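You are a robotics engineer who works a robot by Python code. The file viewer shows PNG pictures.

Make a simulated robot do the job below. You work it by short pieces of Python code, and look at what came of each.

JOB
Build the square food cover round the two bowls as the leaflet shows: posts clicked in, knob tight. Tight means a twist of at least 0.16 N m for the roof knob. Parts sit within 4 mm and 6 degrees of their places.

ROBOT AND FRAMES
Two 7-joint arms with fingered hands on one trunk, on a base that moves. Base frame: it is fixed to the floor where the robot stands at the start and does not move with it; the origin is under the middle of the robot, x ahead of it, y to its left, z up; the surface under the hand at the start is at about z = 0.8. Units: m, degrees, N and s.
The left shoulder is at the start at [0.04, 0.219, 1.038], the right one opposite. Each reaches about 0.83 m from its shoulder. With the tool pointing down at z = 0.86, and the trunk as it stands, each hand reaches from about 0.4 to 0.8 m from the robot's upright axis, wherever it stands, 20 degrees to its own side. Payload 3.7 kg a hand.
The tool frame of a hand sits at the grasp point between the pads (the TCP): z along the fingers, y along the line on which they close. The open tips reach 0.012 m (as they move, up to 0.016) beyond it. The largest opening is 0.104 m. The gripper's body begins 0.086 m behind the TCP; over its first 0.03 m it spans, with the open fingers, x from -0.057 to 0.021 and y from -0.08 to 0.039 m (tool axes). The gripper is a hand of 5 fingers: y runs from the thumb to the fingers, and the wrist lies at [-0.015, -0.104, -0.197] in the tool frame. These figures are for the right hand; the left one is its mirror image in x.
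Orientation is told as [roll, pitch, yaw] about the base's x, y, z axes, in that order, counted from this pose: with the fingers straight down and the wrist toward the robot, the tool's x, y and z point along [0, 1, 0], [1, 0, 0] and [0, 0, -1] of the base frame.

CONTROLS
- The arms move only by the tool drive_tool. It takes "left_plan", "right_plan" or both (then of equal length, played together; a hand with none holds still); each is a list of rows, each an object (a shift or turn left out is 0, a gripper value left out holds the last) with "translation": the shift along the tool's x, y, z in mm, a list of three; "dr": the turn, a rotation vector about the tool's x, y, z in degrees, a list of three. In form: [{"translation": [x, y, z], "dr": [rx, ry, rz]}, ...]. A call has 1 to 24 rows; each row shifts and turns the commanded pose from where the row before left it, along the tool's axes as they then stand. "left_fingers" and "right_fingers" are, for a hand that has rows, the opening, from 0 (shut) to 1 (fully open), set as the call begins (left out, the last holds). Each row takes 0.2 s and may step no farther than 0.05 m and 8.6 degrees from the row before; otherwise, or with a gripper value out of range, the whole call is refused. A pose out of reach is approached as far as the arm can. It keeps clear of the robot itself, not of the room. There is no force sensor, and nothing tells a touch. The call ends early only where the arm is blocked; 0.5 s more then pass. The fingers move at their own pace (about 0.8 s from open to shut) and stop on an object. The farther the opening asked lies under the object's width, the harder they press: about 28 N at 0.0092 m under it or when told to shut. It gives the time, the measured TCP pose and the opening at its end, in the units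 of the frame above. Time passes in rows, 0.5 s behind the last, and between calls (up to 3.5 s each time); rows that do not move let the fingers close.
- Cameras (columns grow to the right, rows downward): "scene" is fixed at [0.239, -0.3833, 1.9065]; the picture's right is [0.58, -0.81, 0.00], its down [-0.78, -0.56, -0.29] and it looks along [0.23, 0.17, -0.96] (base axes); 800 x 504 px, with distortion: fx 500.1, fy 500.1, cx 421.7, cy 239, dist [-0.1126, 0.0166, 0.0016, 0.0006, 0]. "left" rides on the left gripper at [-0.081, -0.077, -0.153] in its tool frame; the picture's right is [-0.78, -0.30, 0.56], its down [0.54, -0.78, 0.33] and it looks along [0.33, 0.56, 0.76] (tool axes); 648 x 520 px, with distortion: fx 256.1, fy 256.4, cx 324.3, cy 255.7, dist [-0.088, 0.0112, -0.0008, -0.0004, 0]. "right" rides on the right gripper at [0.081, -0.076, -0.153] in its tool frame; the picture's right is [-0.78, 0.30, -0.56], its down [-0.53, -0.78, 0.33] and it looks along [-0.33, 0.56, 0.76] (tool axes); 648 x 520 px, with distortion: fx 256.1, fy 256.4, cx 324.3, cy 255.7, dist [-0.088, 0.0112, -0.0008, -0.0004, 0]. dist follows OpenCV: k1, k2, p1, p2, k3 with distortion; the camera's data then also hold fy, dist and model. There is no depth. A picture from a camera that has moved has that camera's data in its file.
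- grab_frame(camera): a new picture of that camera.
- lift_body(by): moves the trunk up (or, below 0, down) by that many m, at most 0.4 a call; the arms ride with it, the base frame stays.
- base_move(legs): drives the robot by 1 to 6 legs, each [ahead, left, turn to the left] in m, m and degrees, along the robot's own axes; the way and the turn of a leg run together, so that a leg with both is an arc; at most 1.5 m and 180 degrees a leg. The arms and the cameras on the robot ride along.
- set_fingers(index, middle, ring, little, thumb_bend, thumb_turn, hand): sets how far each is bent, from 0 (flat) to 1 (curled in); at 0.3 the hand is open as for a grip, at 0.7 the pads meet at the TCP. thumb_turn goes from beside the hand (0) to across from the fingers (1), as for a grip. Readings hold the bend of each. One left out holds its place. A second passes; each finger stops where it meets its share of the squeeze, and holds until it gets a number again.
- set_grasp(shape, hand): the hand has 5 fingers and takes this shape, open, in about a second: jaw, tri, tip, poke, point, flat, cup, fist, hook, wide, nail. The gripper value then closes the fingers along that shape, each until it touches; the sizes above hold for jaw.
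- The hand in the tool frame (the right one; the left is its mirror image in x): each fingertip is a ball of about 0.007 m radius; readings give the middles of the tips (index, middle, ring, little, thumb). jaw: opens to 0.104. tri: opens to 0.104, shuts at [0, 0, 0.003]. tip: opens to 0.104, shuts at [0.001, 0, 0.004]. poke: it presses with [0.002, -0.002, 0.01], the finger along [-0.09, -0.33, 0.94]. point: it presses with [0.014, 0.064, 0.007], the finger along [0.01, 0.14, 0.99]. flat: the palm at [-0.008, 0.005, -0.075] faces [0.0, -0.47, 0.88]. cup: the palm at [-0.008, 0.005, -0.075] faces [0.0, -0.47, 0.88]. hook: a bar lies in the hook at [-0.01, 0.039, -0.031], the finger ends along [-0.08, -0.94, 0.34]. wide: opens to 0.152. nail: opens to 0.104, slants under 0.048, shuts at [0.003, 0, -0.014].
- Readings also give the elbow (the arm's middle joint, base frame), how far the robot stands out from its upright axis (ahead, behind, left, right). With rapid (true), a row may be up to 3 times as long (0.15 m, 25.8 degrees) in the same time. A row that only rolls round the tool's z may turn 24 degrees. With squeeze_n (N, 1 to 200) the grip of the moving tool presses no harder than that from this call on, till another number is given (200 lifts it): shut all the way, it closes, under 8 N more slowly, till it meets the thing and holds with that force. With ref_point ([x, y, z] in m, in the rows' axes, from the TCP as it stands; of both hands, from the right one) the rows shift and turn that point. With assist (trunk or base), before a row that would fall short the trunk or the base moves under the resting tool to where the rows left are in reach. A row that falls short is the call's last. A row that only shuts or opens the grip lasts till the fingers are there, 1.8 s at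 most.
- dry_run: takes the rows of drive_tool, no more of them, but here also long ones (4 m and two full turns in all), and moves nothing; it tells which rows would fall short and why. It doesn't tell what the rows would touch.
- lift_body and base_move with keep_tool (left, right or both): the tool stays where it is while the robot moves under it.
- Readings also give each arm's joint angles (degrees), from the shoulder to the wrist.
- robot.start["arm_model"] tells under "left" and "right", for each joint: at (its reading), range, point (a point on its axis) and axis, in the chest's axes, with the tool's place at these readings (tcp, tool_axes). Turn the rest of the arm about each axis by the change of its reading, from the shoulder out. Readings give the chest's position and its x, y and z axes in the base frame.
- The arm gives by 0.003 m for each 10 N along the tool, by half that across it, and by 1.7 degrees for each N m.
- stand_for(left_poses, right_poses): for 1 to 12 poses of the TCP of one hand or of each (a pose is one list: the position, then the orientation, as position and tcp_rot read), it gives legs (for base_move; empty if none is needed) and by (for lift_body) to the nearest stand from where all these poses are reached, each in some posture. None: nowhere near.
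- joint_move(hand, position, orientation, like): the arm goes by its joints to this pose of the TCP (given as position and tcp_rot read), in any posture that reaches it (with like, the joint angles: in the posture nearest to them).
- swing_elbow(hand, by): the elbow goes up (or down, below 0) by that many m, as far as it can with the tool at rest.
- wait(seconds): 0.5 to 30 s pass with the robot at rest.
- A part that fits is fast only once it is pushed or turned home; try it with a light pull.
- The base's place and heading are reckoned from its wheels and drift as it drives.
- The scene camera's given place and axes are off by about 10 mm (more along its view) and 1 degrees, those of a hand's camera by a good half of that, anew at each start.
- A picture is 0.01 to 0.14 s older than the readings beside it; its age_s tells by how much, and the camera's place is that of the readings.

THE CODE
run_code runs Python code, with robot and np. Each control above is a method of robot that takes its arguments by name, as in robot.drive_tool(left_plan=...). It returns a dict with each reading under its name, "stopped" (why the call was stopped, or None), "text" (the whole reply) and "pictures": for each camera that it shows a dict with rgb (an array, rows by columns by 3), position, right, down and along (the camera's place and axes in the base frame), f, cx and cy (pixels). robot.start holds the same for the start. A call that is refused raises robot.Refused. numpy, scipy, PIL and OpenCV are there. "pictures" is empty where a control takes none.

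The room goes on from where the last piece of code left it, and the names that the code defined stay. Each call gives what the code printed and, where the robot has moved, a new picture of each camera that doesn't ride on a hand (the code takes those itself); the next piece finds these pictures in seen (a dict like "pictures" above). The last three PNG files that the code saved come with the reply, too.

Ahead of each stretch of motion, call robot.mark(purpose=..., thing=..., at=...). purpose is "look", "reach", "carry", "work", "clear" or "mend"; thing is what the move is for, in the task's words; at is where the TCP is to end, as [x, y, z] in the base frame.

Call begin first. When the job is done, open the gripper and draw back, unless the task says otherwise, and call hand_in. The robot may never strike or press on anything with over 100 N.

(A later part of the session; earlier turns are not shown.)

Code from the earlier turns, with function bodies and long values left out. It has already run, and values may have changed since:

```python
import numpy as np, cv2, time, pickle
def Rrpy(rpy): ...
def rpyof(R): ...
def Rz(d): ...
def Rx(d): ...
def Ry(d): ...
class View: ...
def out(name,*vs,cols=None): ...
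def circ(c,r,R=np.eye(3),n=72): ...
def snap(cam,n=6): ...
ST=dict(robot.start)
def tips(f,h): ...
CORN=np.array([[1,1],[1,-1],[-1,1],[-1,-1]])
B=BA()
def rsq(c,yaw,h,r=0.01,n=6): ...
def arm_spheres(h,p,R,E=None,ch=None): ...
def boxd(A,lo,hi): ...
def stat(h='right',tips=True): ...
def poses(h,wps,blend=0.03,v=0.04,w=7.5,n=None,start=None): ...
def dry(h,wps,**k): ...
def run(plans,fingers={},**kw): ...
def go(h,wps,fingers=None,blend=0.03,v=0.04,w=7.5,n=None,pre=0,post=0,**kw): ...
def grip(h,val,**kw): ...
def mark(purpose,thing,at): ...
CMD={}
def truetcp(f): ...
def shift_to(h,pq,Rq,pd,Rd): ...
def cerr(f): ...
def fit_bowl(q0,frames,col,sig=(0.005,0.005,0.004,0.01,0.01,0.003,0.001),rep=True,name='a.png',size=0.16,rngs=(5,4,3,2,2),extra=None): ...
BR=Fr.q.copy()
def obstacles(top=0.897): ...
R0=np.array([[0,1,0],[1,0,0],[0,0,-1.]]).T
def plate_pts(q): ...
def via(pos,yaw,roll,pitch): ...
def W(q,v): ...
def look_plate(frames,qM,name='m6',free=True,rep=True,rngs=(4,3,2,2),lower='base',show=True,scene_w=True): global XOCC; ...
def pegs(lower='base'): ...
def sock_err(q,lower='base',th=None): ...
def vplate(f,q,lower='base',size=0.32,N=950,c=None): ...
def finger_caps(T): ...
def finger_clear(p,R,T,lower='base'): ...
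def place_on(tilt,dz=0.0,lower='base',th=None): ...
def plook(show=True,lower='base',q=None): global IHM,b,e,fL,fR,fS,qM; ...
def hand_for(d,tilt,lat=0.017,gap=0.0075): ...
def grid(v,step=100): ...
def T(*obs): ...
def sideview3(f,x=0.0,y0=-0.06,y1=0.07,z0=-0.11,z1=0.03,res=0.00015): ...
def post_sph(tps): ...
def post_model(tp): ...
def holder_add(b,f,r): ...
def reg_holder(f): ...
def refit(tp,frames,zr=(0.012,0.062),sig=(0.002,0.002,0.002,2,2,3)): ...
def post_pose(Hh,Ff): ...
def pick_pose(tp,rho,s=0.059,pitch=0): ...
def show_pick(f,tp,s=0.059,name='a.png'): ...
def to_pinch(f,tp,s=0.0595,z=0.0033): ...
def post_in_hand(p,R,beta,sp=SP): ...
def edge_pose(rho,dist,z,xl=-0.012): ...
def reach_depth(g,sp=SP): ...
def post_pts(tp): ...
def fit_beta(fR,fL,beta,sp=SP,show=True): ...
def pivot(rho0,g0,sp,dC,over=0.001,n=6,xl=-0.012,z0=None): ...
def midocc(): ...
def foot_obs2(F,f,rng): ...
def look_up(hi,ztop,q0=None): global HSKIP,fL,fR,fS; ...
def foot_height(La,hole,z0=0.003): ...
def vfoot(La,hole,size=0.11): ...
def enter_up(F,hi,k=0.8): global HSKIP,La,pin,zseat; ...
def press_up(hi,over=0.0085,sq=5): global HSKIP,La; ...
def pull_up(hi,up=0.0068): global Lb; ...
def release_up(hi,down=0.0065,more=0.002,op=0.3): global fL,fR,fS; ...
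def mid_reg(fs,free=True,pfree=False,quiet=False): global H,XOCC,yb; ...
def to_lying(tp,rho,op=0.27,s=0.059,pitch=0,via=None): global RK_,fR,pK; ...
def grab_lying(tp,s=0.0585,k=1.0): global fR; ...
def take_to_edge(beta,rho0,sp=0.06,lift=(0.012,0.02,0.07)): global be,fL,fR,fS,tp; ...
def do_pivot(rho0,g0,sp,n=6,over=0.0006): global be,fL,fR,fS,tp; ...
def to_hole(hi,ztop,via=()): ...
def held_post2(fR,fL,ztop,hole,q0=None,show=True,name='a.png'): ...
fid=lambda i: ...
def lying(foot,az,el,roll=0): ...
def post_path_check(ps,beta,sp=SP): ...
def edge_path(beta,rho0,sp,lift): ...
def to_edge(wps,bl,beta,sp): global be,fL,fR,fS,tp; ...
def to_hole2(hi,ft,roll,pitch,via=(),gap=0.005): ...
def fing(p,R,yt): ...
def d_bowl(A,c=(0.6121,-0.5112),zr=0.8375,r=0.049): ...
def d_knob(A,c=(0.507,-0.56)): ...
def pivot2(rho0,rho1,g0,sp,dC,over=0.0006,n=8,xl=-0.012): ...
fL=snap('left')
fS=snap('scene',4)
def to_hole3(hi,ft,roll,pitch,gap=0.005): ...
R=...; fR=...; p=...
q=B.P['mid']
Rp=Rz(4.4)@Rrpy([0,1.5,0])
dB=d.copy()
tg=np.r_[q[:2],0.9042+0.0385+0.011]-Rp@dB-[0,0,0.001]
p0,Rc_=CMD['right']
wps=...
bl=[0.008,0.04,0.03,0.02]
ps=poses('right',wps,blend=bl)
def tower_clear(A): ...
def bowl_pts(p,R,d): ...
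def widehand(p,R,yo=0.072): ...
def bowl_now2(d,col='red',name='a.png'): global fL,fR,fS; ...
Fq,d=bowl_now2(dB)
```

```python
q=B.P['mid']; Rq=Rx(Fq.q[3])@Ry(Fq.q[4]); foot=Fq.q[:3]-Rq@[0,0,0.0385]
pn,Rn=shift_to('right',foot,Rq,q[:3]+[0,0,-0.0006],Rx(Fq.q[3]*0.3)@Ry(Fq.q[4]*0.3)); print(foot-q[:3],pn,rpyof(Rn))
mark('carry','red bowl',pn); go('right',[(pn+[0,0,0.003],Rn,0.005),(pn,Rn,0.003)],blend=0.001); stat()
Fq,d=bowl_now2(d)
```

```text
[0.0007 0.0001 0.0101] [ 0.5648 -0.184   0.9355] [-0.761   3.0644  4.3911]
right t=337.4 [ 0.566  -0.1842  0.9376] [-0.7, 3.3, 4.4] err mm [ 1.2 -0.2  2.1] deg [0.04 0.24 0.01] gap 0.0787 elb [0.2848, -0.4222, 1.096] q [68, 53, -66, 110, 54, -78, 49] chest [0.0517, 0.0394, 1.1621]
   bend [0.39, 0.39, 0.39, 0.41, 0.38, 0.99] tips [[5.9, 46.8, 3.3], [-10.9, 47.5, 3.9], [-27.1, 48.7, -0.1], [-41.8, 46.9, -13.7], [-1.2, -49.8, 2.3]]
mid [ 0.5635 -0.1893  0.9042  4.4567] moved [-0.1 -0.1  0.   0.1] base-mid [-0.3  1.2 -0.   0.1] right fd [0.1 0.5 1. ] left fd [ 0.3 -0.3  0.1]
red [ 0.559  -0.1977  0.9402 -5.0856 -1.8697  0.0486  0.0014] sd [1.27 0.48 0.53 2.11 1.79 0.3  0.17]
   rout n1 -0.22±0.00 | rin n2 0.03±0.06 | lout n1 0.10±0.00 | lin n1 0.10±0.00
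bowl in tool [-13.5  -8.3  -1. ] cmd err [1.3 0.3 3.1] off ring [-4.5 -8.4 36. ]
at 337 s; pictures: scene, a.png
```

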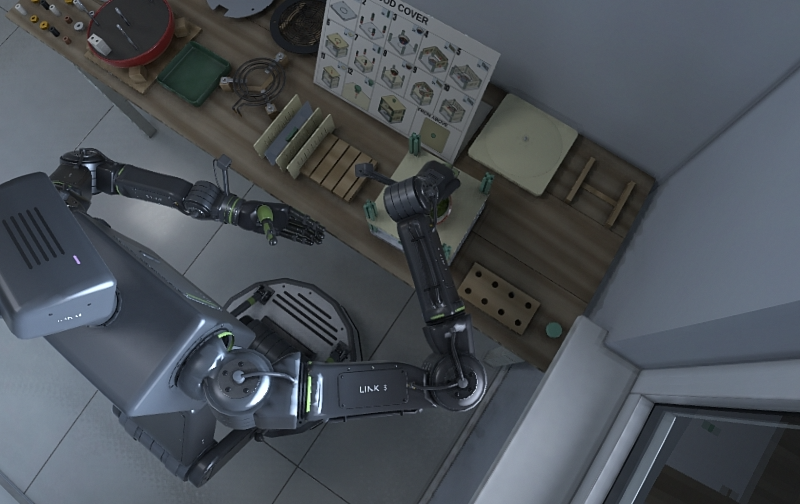

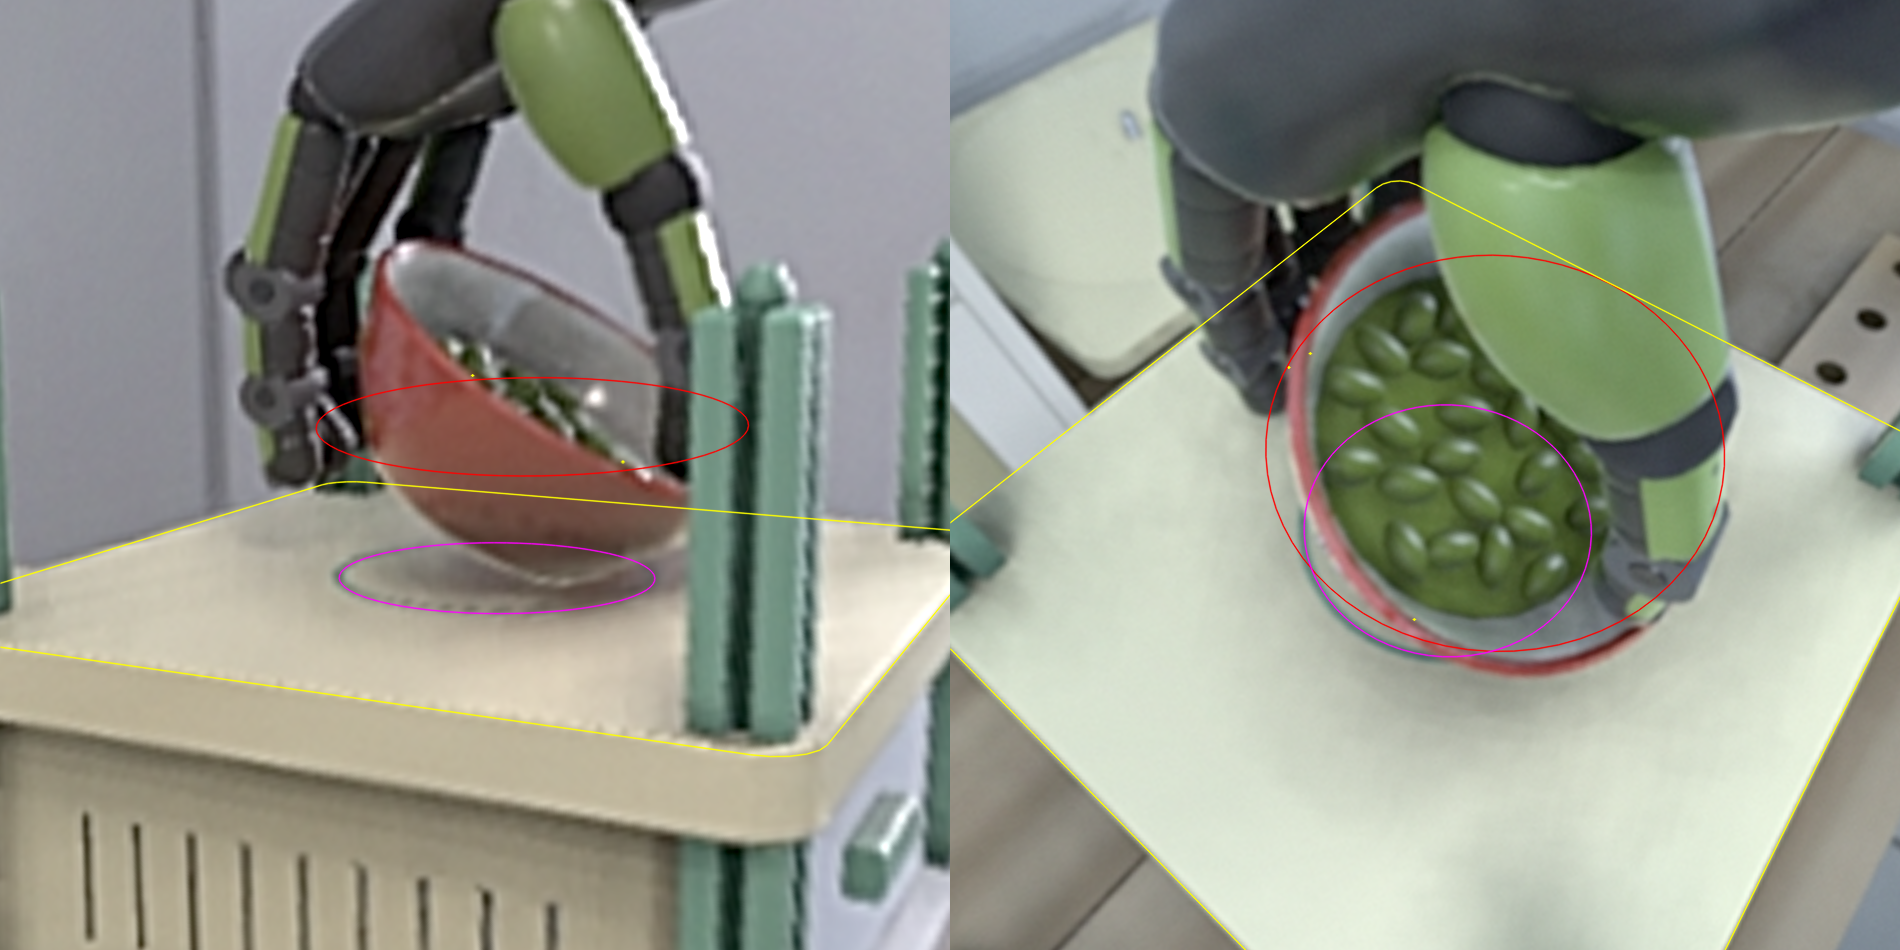

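```python
Fq=fit_bowl(np.r_[0.547,-0.190,0.953,-3,-36,0.0487,0.0016],[fR,fL],'red',sig=(0.008,0.008,0.008,8,8,0.0002,0.0002),name=None,rngs=(8,6,5,4,3,2,2))
Rq=Rx(Fq.q[3])@Ry(Fq.q[4]); q=B.P['mid']
def bowl_lines(c,Rq): return [circ(c,0.0505,Rq),circ(c-Rq@[0,0,0.0385],0.028,Rq)]
T_=tips(fR,'right'); print('tips',T_.round(4)); print('tips in bowl (r,z) mm',[(round(float(np.hypot(*v[:2]))*1000,1),round(float(v[2])*1000,1)) for v in (T_-Fq.q[:3])@Rq])
out('a.png',*[Fq.draw(View(f,Fq.q[:3],0.18,950,sharp=0.7)).lines(bowl_lines(Fq.q[:3],Rq)).line(circ(q[:3],0.0371),(255,0,255)).ball(T_) for f in(fL,fR)])
out('b.png',View(fS,Fq.q[:3],0.25,900,sharp=0.7).lines(bowl_lines(Fq.q[:3],Rq)))
```

```text
red [  0.5489  -0.1958   0.9528   3.8664 -32.7292   0.0485   0.0015] sd [0.28 0.23 0.5  0.98 0.3  0.15 0.07]
   rout n4 -0.13±0.11 | rin n18 -0.06±0.18 | lout n2 0.15±0.05 | lin n10 0.33±0.64
tips [[ 0.6119 -0.1748  0.9315]
 [ 0.6139 -0.1915  0.9311]
 [ 0.6166 -0.2075  0.9352]
 [ 0.6167 -0.2221  0.9491]
 [ 0.5164 -0.1892  0.9382]]
tips in bowl (r,z) mm [(45.2, -53.2), (42.9, -53.6), (49.6, -50.7), (61.9, -38.3), (35.9, 4.9)]
at 337 s; pictures: a.png, b.png
```

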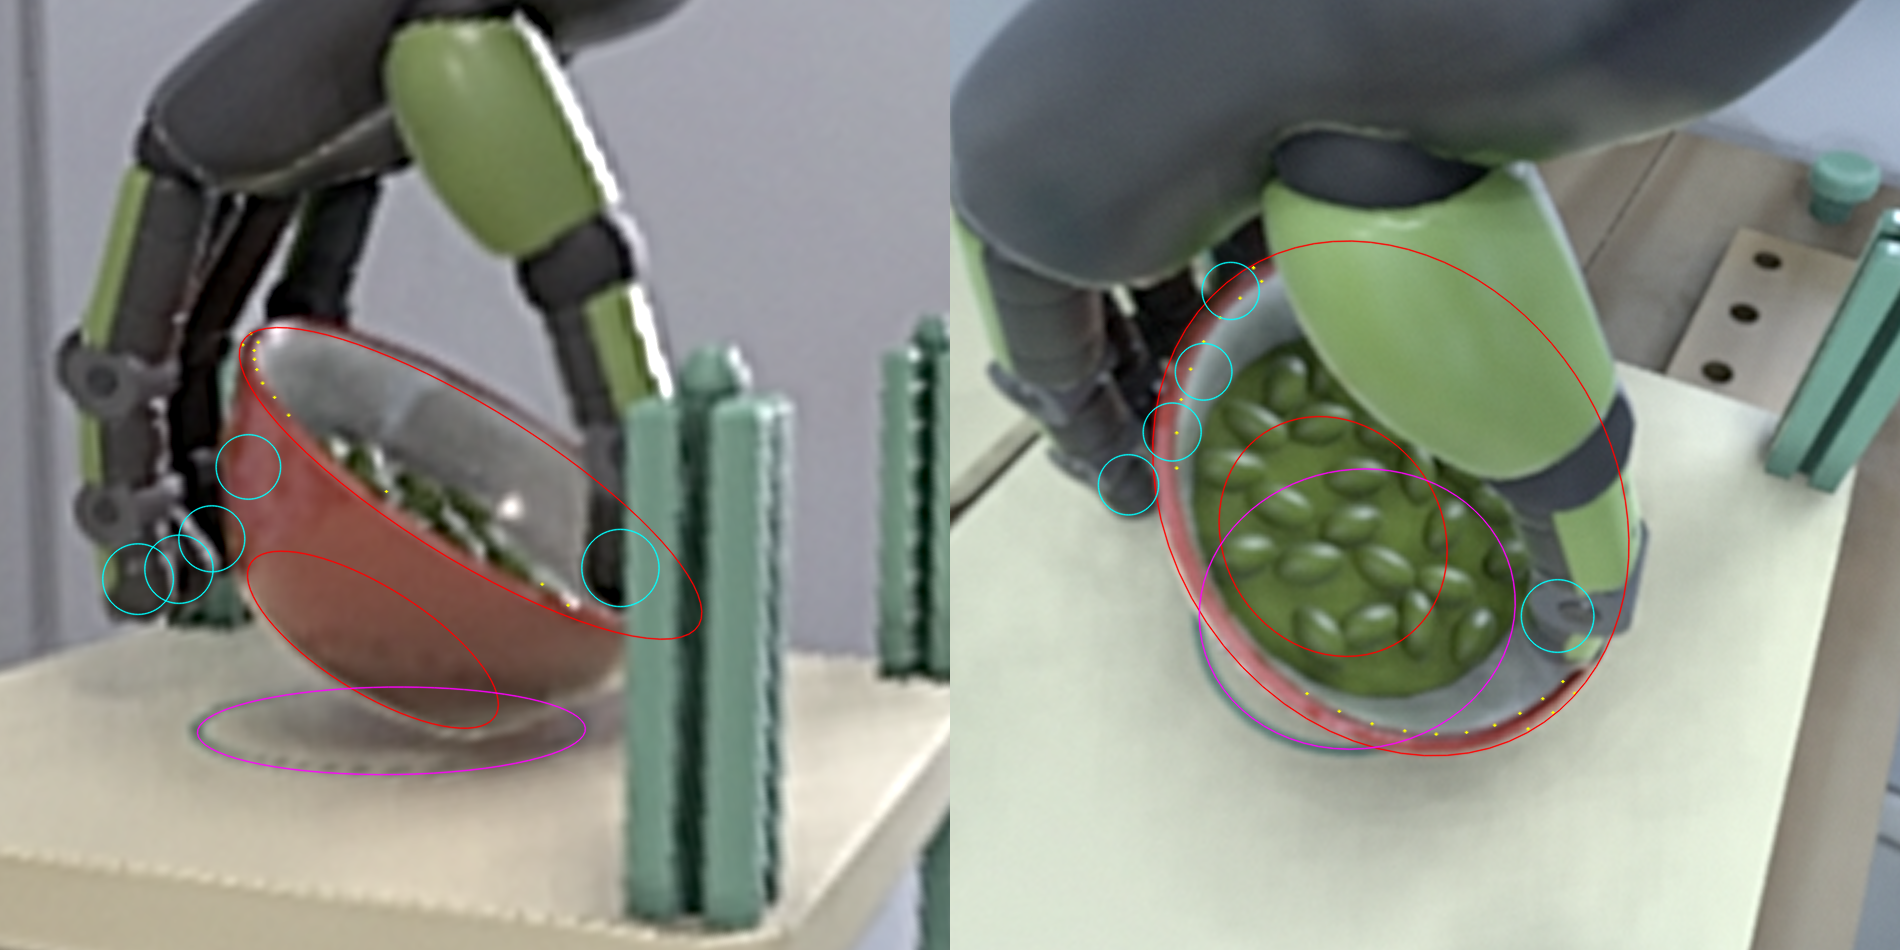

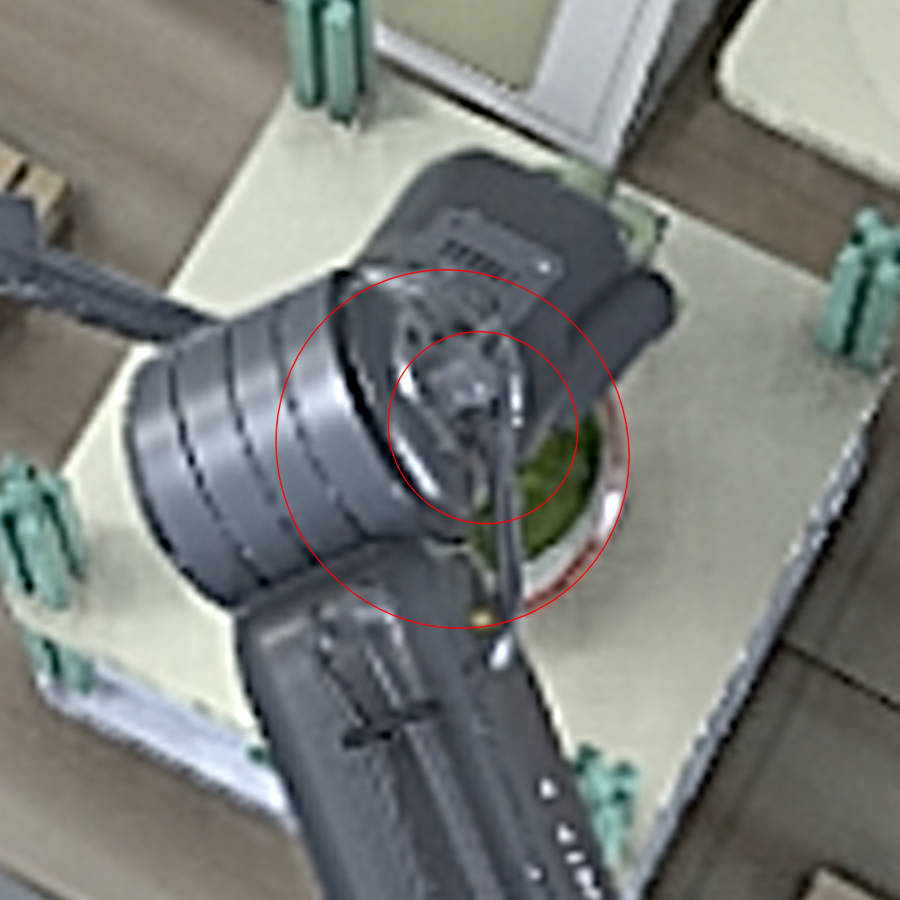

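```python
p0,Rc_=CMD['right']; tg=p0+[0.009,0,0.020]
mark('mend','red bowl',tg)
r=robot.set_fingers(index=0.2,middle=0.2,ring=0.2,little=0.15,hand='right'); ST.update({k:v for k,v in r.items() if k not in('pictures','text')}); stat()
path=[(0.0,0.002),(0.0008,0.004),(0.002,0.006),(0.0033,0.008),(0.0047,0.010),(0.006,0.0118),(0.0072,0.0134),(0.008,0.015),(0.0086,0.0168),(0.009,0.020)]
run({'right':[(p0+[dx,0,dz],Rc_) for dx,dz in path]}); stat()
fS,fL,fR=snap('scene',4),snap('left'),snap('right'); mid_reg([fS,fR,fL]); q=B.P['mid']
Fq=fit_bowl(np.r_[0.574,-0.193,0.9427,0,0,0.0487,0.0016],[fR,fL],'red',sig=(0.008,0.008,0.003,3,3,0.0002,0.0002),name=None,rngs=(8,6,5,4,3,2,2))
Rq=Rx(Fq.q[3])@Ry(Fq.q[4]); T_=tips(fR,'right'); print('off ring',((Fq.q[:3]-q[:3])*1000).round(1)); print('tips in bowl (r,z) mm',[(round(float(np.hypot(*v[:2]))*1000,1),round(float(v[2])*1000,1)) for v in (T_-Fq.q[:3])@Rq])
out('a.png',*[Fq.draw(View(f,Fq.q[:3],0.2,950,sharp=0.7)).lines(bowl_lines(Fq.q[:3],Rq)).line(circ(q[:3],0.0371),(255,0,255)).ball(T_) for f in(fL,fR)])
```

```text
right t=338.7 [ 0.5642 -0.1835  0.9384] [-0.7, 3.3, 4.4] err mm [-0.6  0.5  2.9] deg [0.04 0.24 0.01] gap 0.1035 elb [0.2848, -0.4222, 1.096] q [68, 53, -66, 110, 54, -78, 49] chest [0.0521, 0.0394, 1.1622]
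   bend [0.23, 0.23, 0.23, 0.31, 0.41, 0.98] tips [[7.9, 70.4, -2.6], [-10.6, 71.5, 0.1], [-28.4, 69.7, -4.6], [-45.3, 55.3, -18.3], [0.4, -48.1, 1.8]]
right t=341.1 [ 0.5737 -0.1853  0.9559] [-0.7, 3.2, 4.4] err mm [-0.1 -1.3  0.4] deg [0.05 0.14 0.01] gap 0.1035 elb [0.2878, -0.4206, 1.1008] q [70, 52, -65, 108, 56, -80, 47] chest [0.0525, 0.0393, 1.1622]
   bend [0.21, 0.2, 0.2, 0.26, 0.34, 0.99] tips [[8.2, 71.3, -3.1], [-11.2, 76.2, 0.0], [-29.0, 72.7, -4.6], [-46.4, 58.9, -20.8], [0.1, -46.3, 2.4]]
mid [ 0.5638 -0.1893  0.9042  4.4379] moved [ 0.3  0.   0.  -0. ] base-mid [ 0.3  0.6 -0.   0.2] right fd [-0.8 -0.  -0.5] left fd [ 0.7 -0.2 -0.2]
red [ 0.5831 -0.1994  0.9381  4.7332  4.4577  0.0489  0.0013] sd [0.37 0.3  0.2  0.23 0.25 0.19 0.08]
   rout n10 0.10±0.53 | rin n13 0.04±0.89 | lout n21 -0.16±0.88 | lin n13 -0.04±0.59
off ring [ 19.3 -10.1  33.9]
tips in bowl (r,z) mm [(66.5, 19.2), (66.9, 18.2), (64.3, 24.5), (56.4, 42.1), (58.0, 12.7)]
at 341 s; pictures: scene, a.png
```

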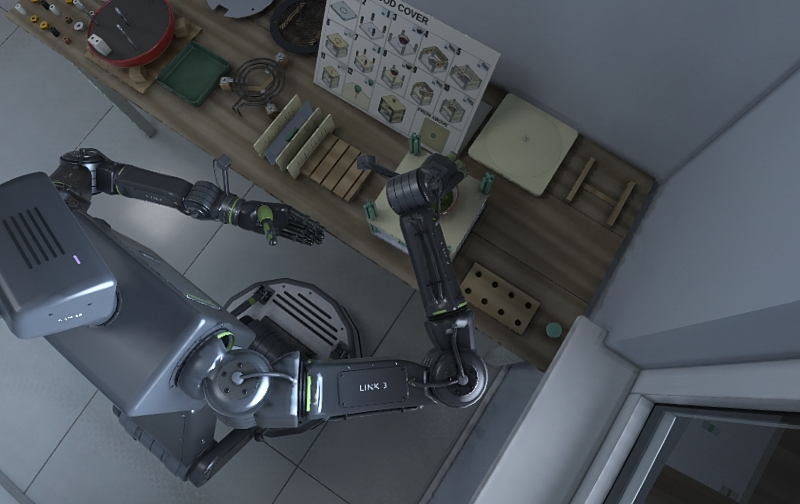

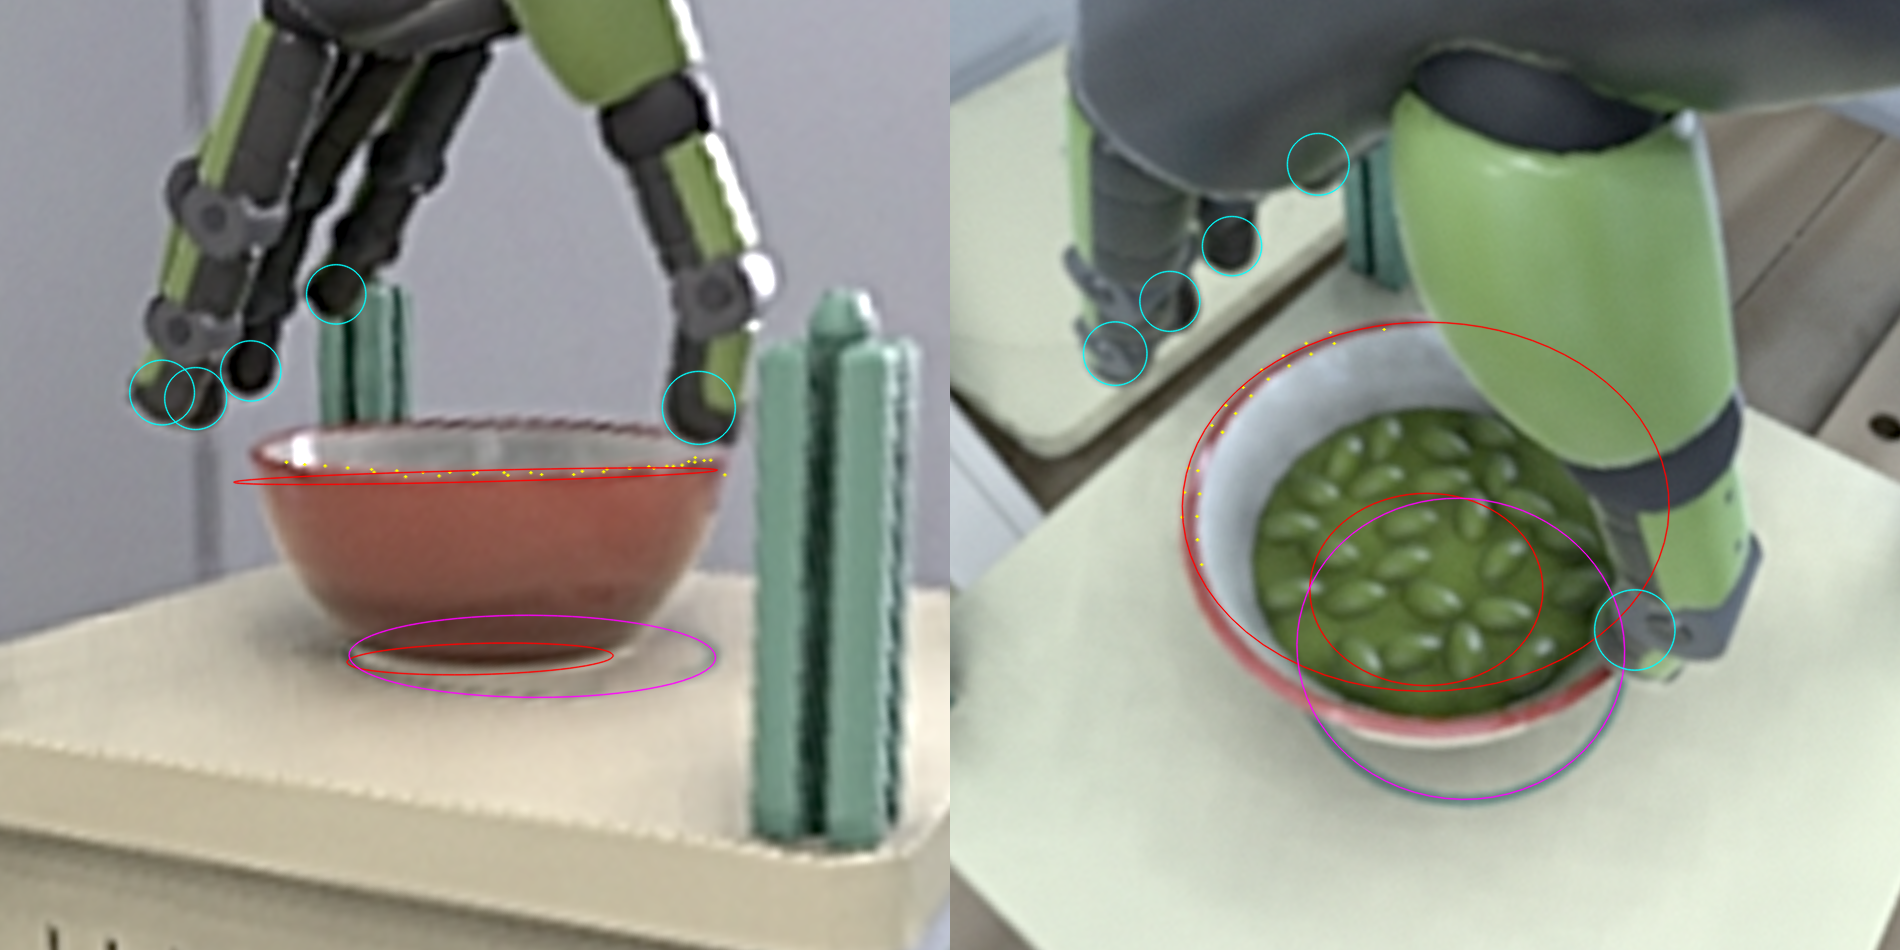

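```python
def level_bowl(c0,frames,col='red',z=0.9427,name='a.png'):
    Fq=fit_bowl(np.r_[c0[:2],z,0,0,0.0487,0.0015],frames,col,sig=(0.006,0.006,0.0006,0.01,0.01,0.0002,0.0002),name=None,rngs=(5,4,3,2,2))
    q=B.P['mid']; print('off ring',((Fq.q[:3]-q[:3])*1000).round(1))
    out(name,*[Fq.draw(View(f,Fq.q[:3],0.2,950 if len(frames)<3 else 660,sharp=0.7)).lines(bowl_lines(Fq.q[:3],np.eye(3))).line(circ(q[:3],0.0371),(255,0,255)) for f in frames]); return Fq
Fq=level_bowl([0.577,-0.195],[fR,fL])
print('tips in bowl (r,z) mm',[(round(float(np.hypot(*v[:2]))*1000,1),round(float(v[2])*1000,1)) for v in (T_-Fq.q[:3])])
```

```text
red [ 0.576  -0.1938  0.9441  0.0003  0.0009  0.0484  0.0014] sd [0.15 0.16 0.14 0.01 0.01 0.13 0.07]
   rout n10 -0.12±0.24 | rin n17 0.00±0.15 | lout n3 -0.51±0.13 | lin n17 -0.09±0.28
off ring [12.1 -4.5 39.9]
tips in bowl (r,z) mm [(71.8, 10.8), (74.5, 7.7), (74.1, 12.7), (69.4, 29.8), (48.7, 12.0)]
at 341 s; pictures: a.png
```

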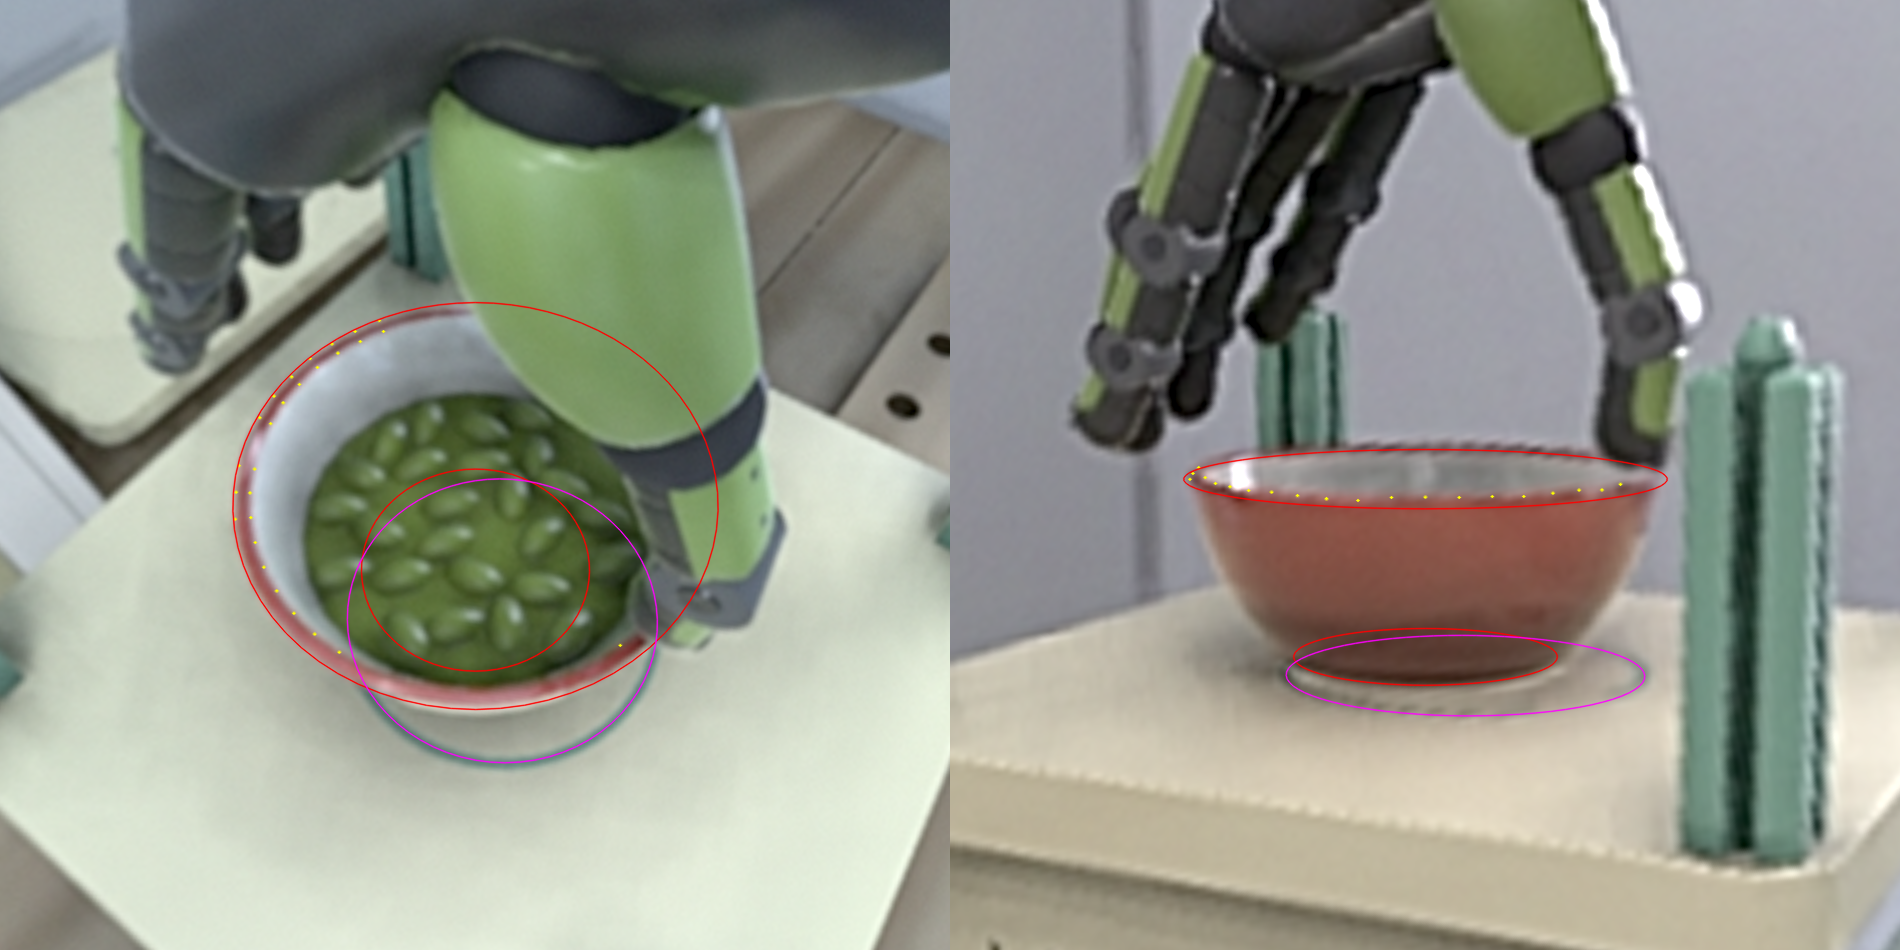

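```python
p0,Rc_=CMD['right']; ce=cerr(fR); Rg2=Rz(4.4)@R0
tg=np.r_[Fq.q[:2],0.9042+0.028]-Rg2@[-0.006,-0.002,0]-ce*[0.6,0.6,0]-[0,0,0.001]; print(tg,ce)
mark('mend','red bowl',tg)
ps=poses('right',[(np.r_[tg[:2],p0[2]+0.003],Rg2,0.002)]); print(len(ps))
ps=ps+[(np.r_[tg[:2],z],Rg2) for z in np.linspace(p0[2]+0.003,tg[2],5)[1:]]
run({'right':ps},{'right':0.85}); stat()
grip('right',0.6,squeeze_n=7); stat()
fS,fL,fR=snap('scene',4),snap('left'),snap('right'); mid_reg([fS,fR,fL])
Fq=level_bowl(Fq.q,[fR,fL],z=0.9435)
```

```text
[ 0.578  -0.1869  0.9312] [-0.0009 -0.0014 -0.0002]
4
right t=343.3 [ 0.5767 -0.1866  0.932 ] [0.3, 0.1, 4.7] err mm [-1.3  0.3  0.8] deg [0.29 0.12 0.3 ] gap 0.129 elb [0.2785, -0.4228, 1.0878] q [66, 54, -65, 109, 51, -74, 49] chest [0.0525, 0.0393, 1.1622]
   bend [0.23, 0.23, 0.22, 0.15, 0.0, 1.0] tips [[6.2, 70.6, -5.7], [-10.7, 71.5, -4.8], [-26.7, 71.9, -7.4], [-43.3, 68.7, -27.8], [0.0, -71.9, -6.1]]
right t=344.6 [ 0.576  -0.1867  0.9343] [0.1, 0.4, 4.6] err mm [-2.   0.2  3.1] deg [0.07 0.41 0.2 ] gap 0.0978 elb [0.2787, -0.4261, 1.0889] q [66, 54, -65, 109, 52, -74, 49] chest [0.0516, 0.0394, 1.1622]
   bend [0.29, 0.34, 0.35, 0.35, 0.03, 0.97] tips [[6.2, 60.1, 2.0], [-10.3, 53.3, 3.4], [-26.5, 53.2, 0.5], [-42.9, 53.2, -17.3], [0.2, -61.7, -0.1]]
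mid [ 0.5638 -0.1892  0.9042  4.412 ] moved [ 0.  0.  0. -0.] base-mid [ 0.5  0.3 -0.   0.3] right fd [-0.7  0.5  1.2] left fd [ 0.5 -0.1  0. ]
red [ 0.5787 -0.1943  0.944  -0.0002 -0.0003  0.0487  0.0014] sd [0.17 0.16 0.16 0.01 0.01 0.11 0.07]
   rout n8 0.02±0.23 | rin n13 0.01±0.23 | lout n3 0.09±0.34 | lin n13 -0.10±0.45
off ring [14.9 -5.1 39.8]
at 345 s; pictures: scene, a.png
```

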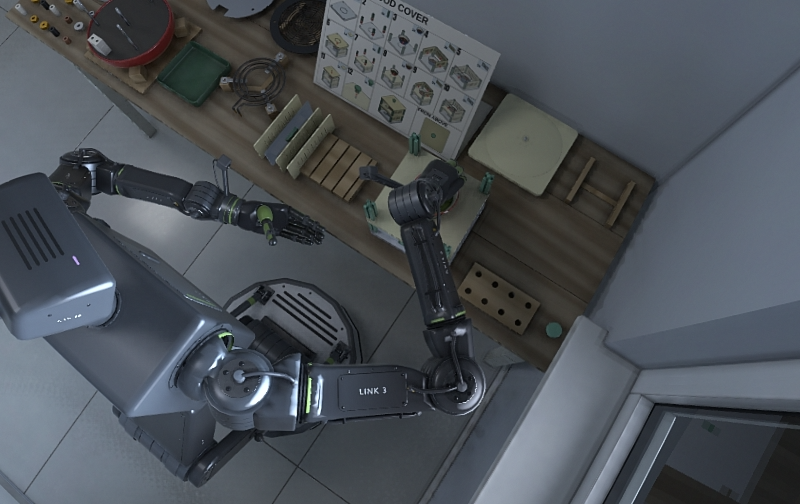

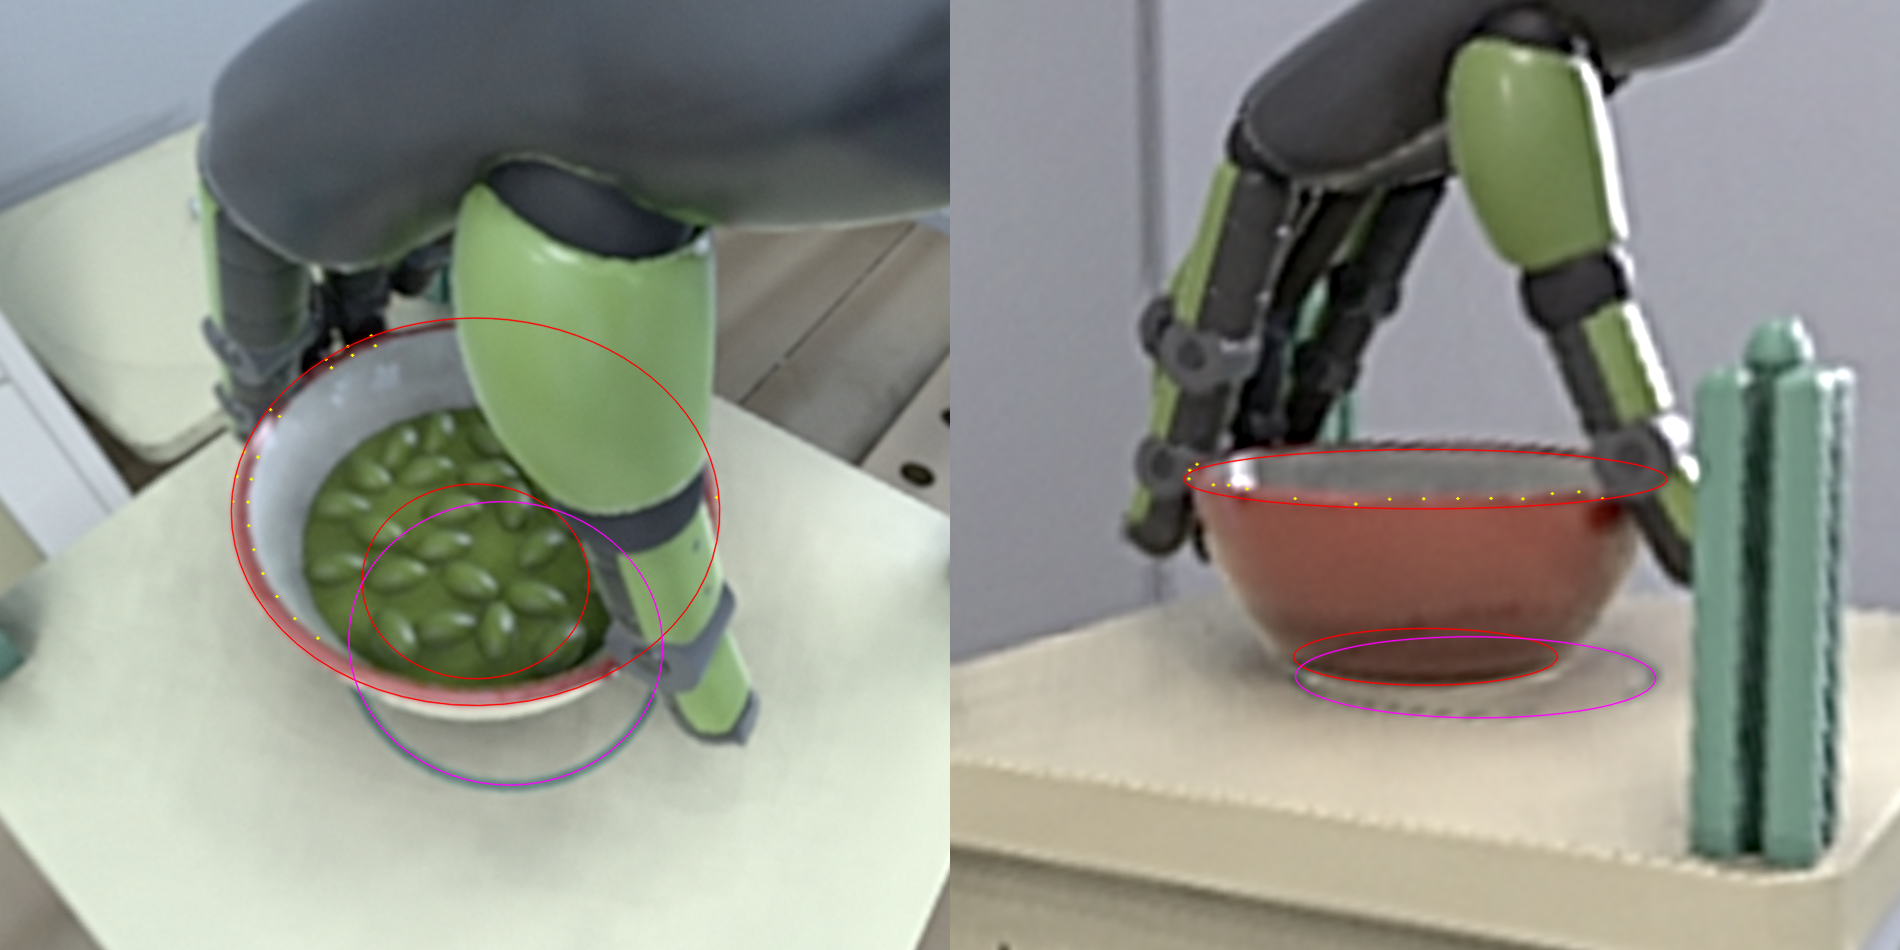

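```python
p0,Rc_=CMD['right']; q=B.P['mid']; dd=(q[:3]-Fq.q[:3])*[1,1,0]; tg=p0+dd+[0,0,0.002]
mark('mend','red bowl',tg)
run({'right':[(p0+dd*t+[0,0,0.002],Rc_) for t in (0.08,0.28,0.5,0.72,0.9,1.0)]}); stat()
fS,fL,fR=snap('scene',4),snap('left'),snap('right'); mid_reg([fS,fR,fL])
Fq=level_bowl(q[:2],[fR,fL],z=0.9438)
```

```text
right t=346.2 [ 0.5645 -0.1822  0.9371] [0.3, 0.2, 4.6] err mm [ 1.4 -0.4  3.9] deg [0.28 0.22 0.2 ] gap 0.0968 elb [0.2747, -0.4296, 1.0908] q [67, 55, -66, 112, 52, -75, 51] chest [0.0522, 0.0394, 1.1623]
   bend [0.3, 0.34, 0.35, 0.35, 0.0, 0.98] tips [[5.5, 58.2, 2.7], [-10.3, 53.3, 3.4], [-26.5, 53.2, 0.5], [-42.9, 53.2, -17.3], [0.3, -58.5, 0.9]]
mid [ 0.5637 -0.1893  0.9042  4.2647] moved [-0.1 -0.1  0.  -0.1] base-mid [ 0.1  0.8 -0.   0.2] right fd [-0.8  0.9  0.9] left fd [ 0.9 -0.4  0.9]
red [ 0.568  -0.1936  0.9436 -0.0005 -0.0015  0.0493  0.0014] sd [0.2  0.19 0.18 0.01 0.01 0.09 0.07]
   rout n10 0.16±0.62 | rin n17 0.02±0.75 | lout n2 0.18±1.40 | lin n10 0.21±0.82
off ring [ 4.3 -4.3 39.4]
at 346 s; pictures: scene, a.png
```

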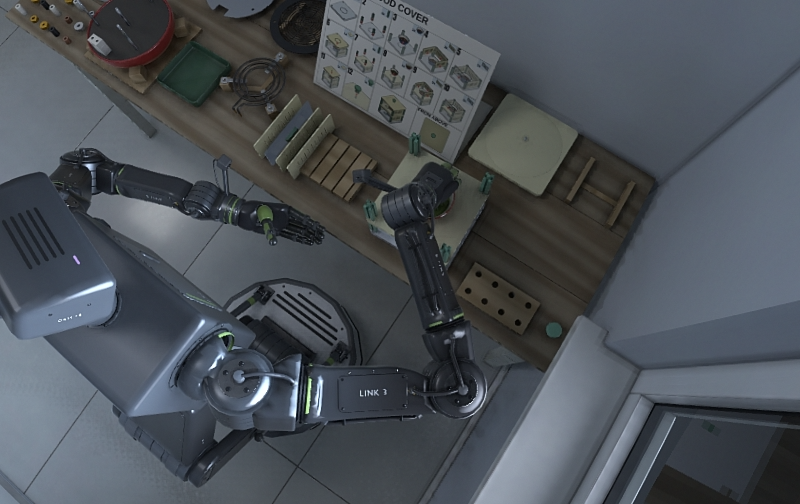

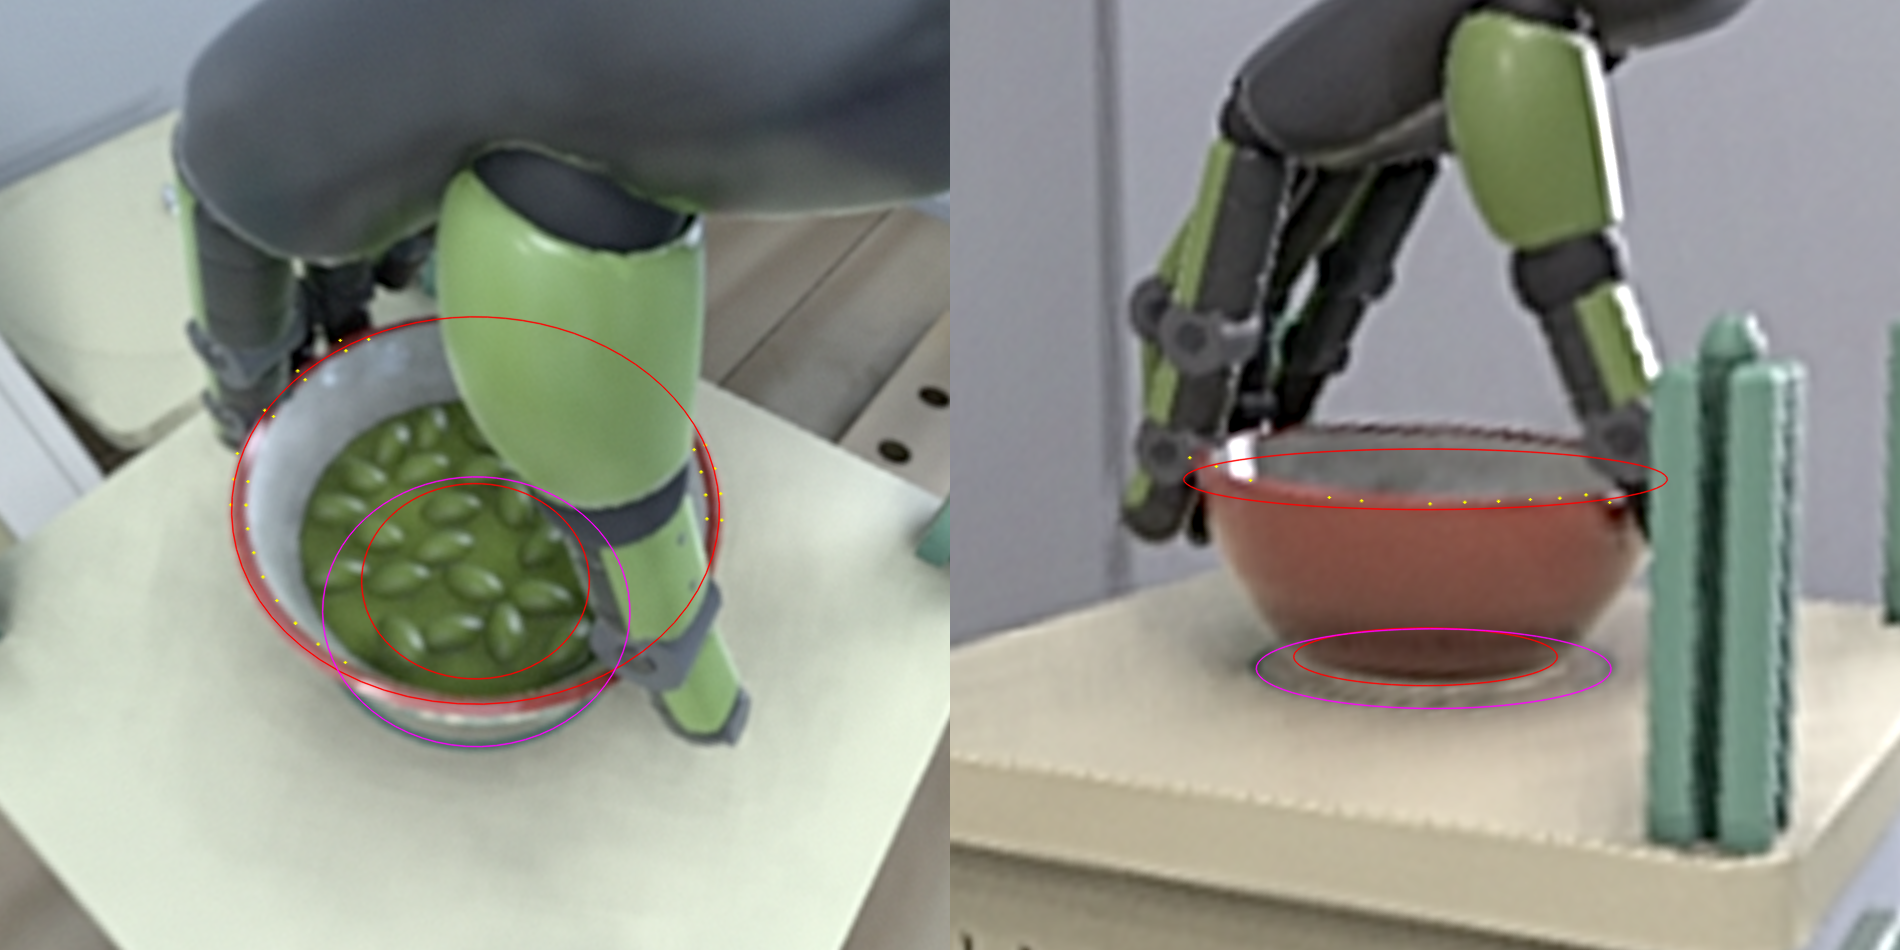

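```python
Fq=fit_bowl(np.r_[0.564,-0.1925,0.9455,-1,-3,0.0485,0.0015],[fR,fL],'red',sig=(0.004,0.004,0.002,3,3,0.0002,0.0002),name=None,rngs=(4,3,3,2,2))
Rq=Rx(Fq.q[3])@Ry(Fq.q[4]); q=B.P['mid']; foot=Fq.q[:3]-Rq@[0,0,0.0397]; print('foot off ring',((foot-q[:3])*1000).round(1))
out('a.png',*[Fq.draw(View(f,Fq.q[:3],0.16,950,sharp=0.7)).lines(bowl_lines(Fq.q[:3],Rq)).line(circ(q[:3],0.0371),(255,0,255)).ball(tips(fR,'right')) for f in(fL,fR)])
```

```text
red [ 0.5658 -0.192   0.9459 -1.4489 -3.3698  0.0484  0.0014] sd [0.21 0.22 0.29 0.41 0.26 0.13 0.06]
   rout n8 0.02±0.22 | rin n14 0.01±0.12 | lout n2 -0.32±0.04 | lin n18 -0.20±0.62
foot off ring [ 4.4 -3.7  2.1]
at 346 s; pictures: a.png
```

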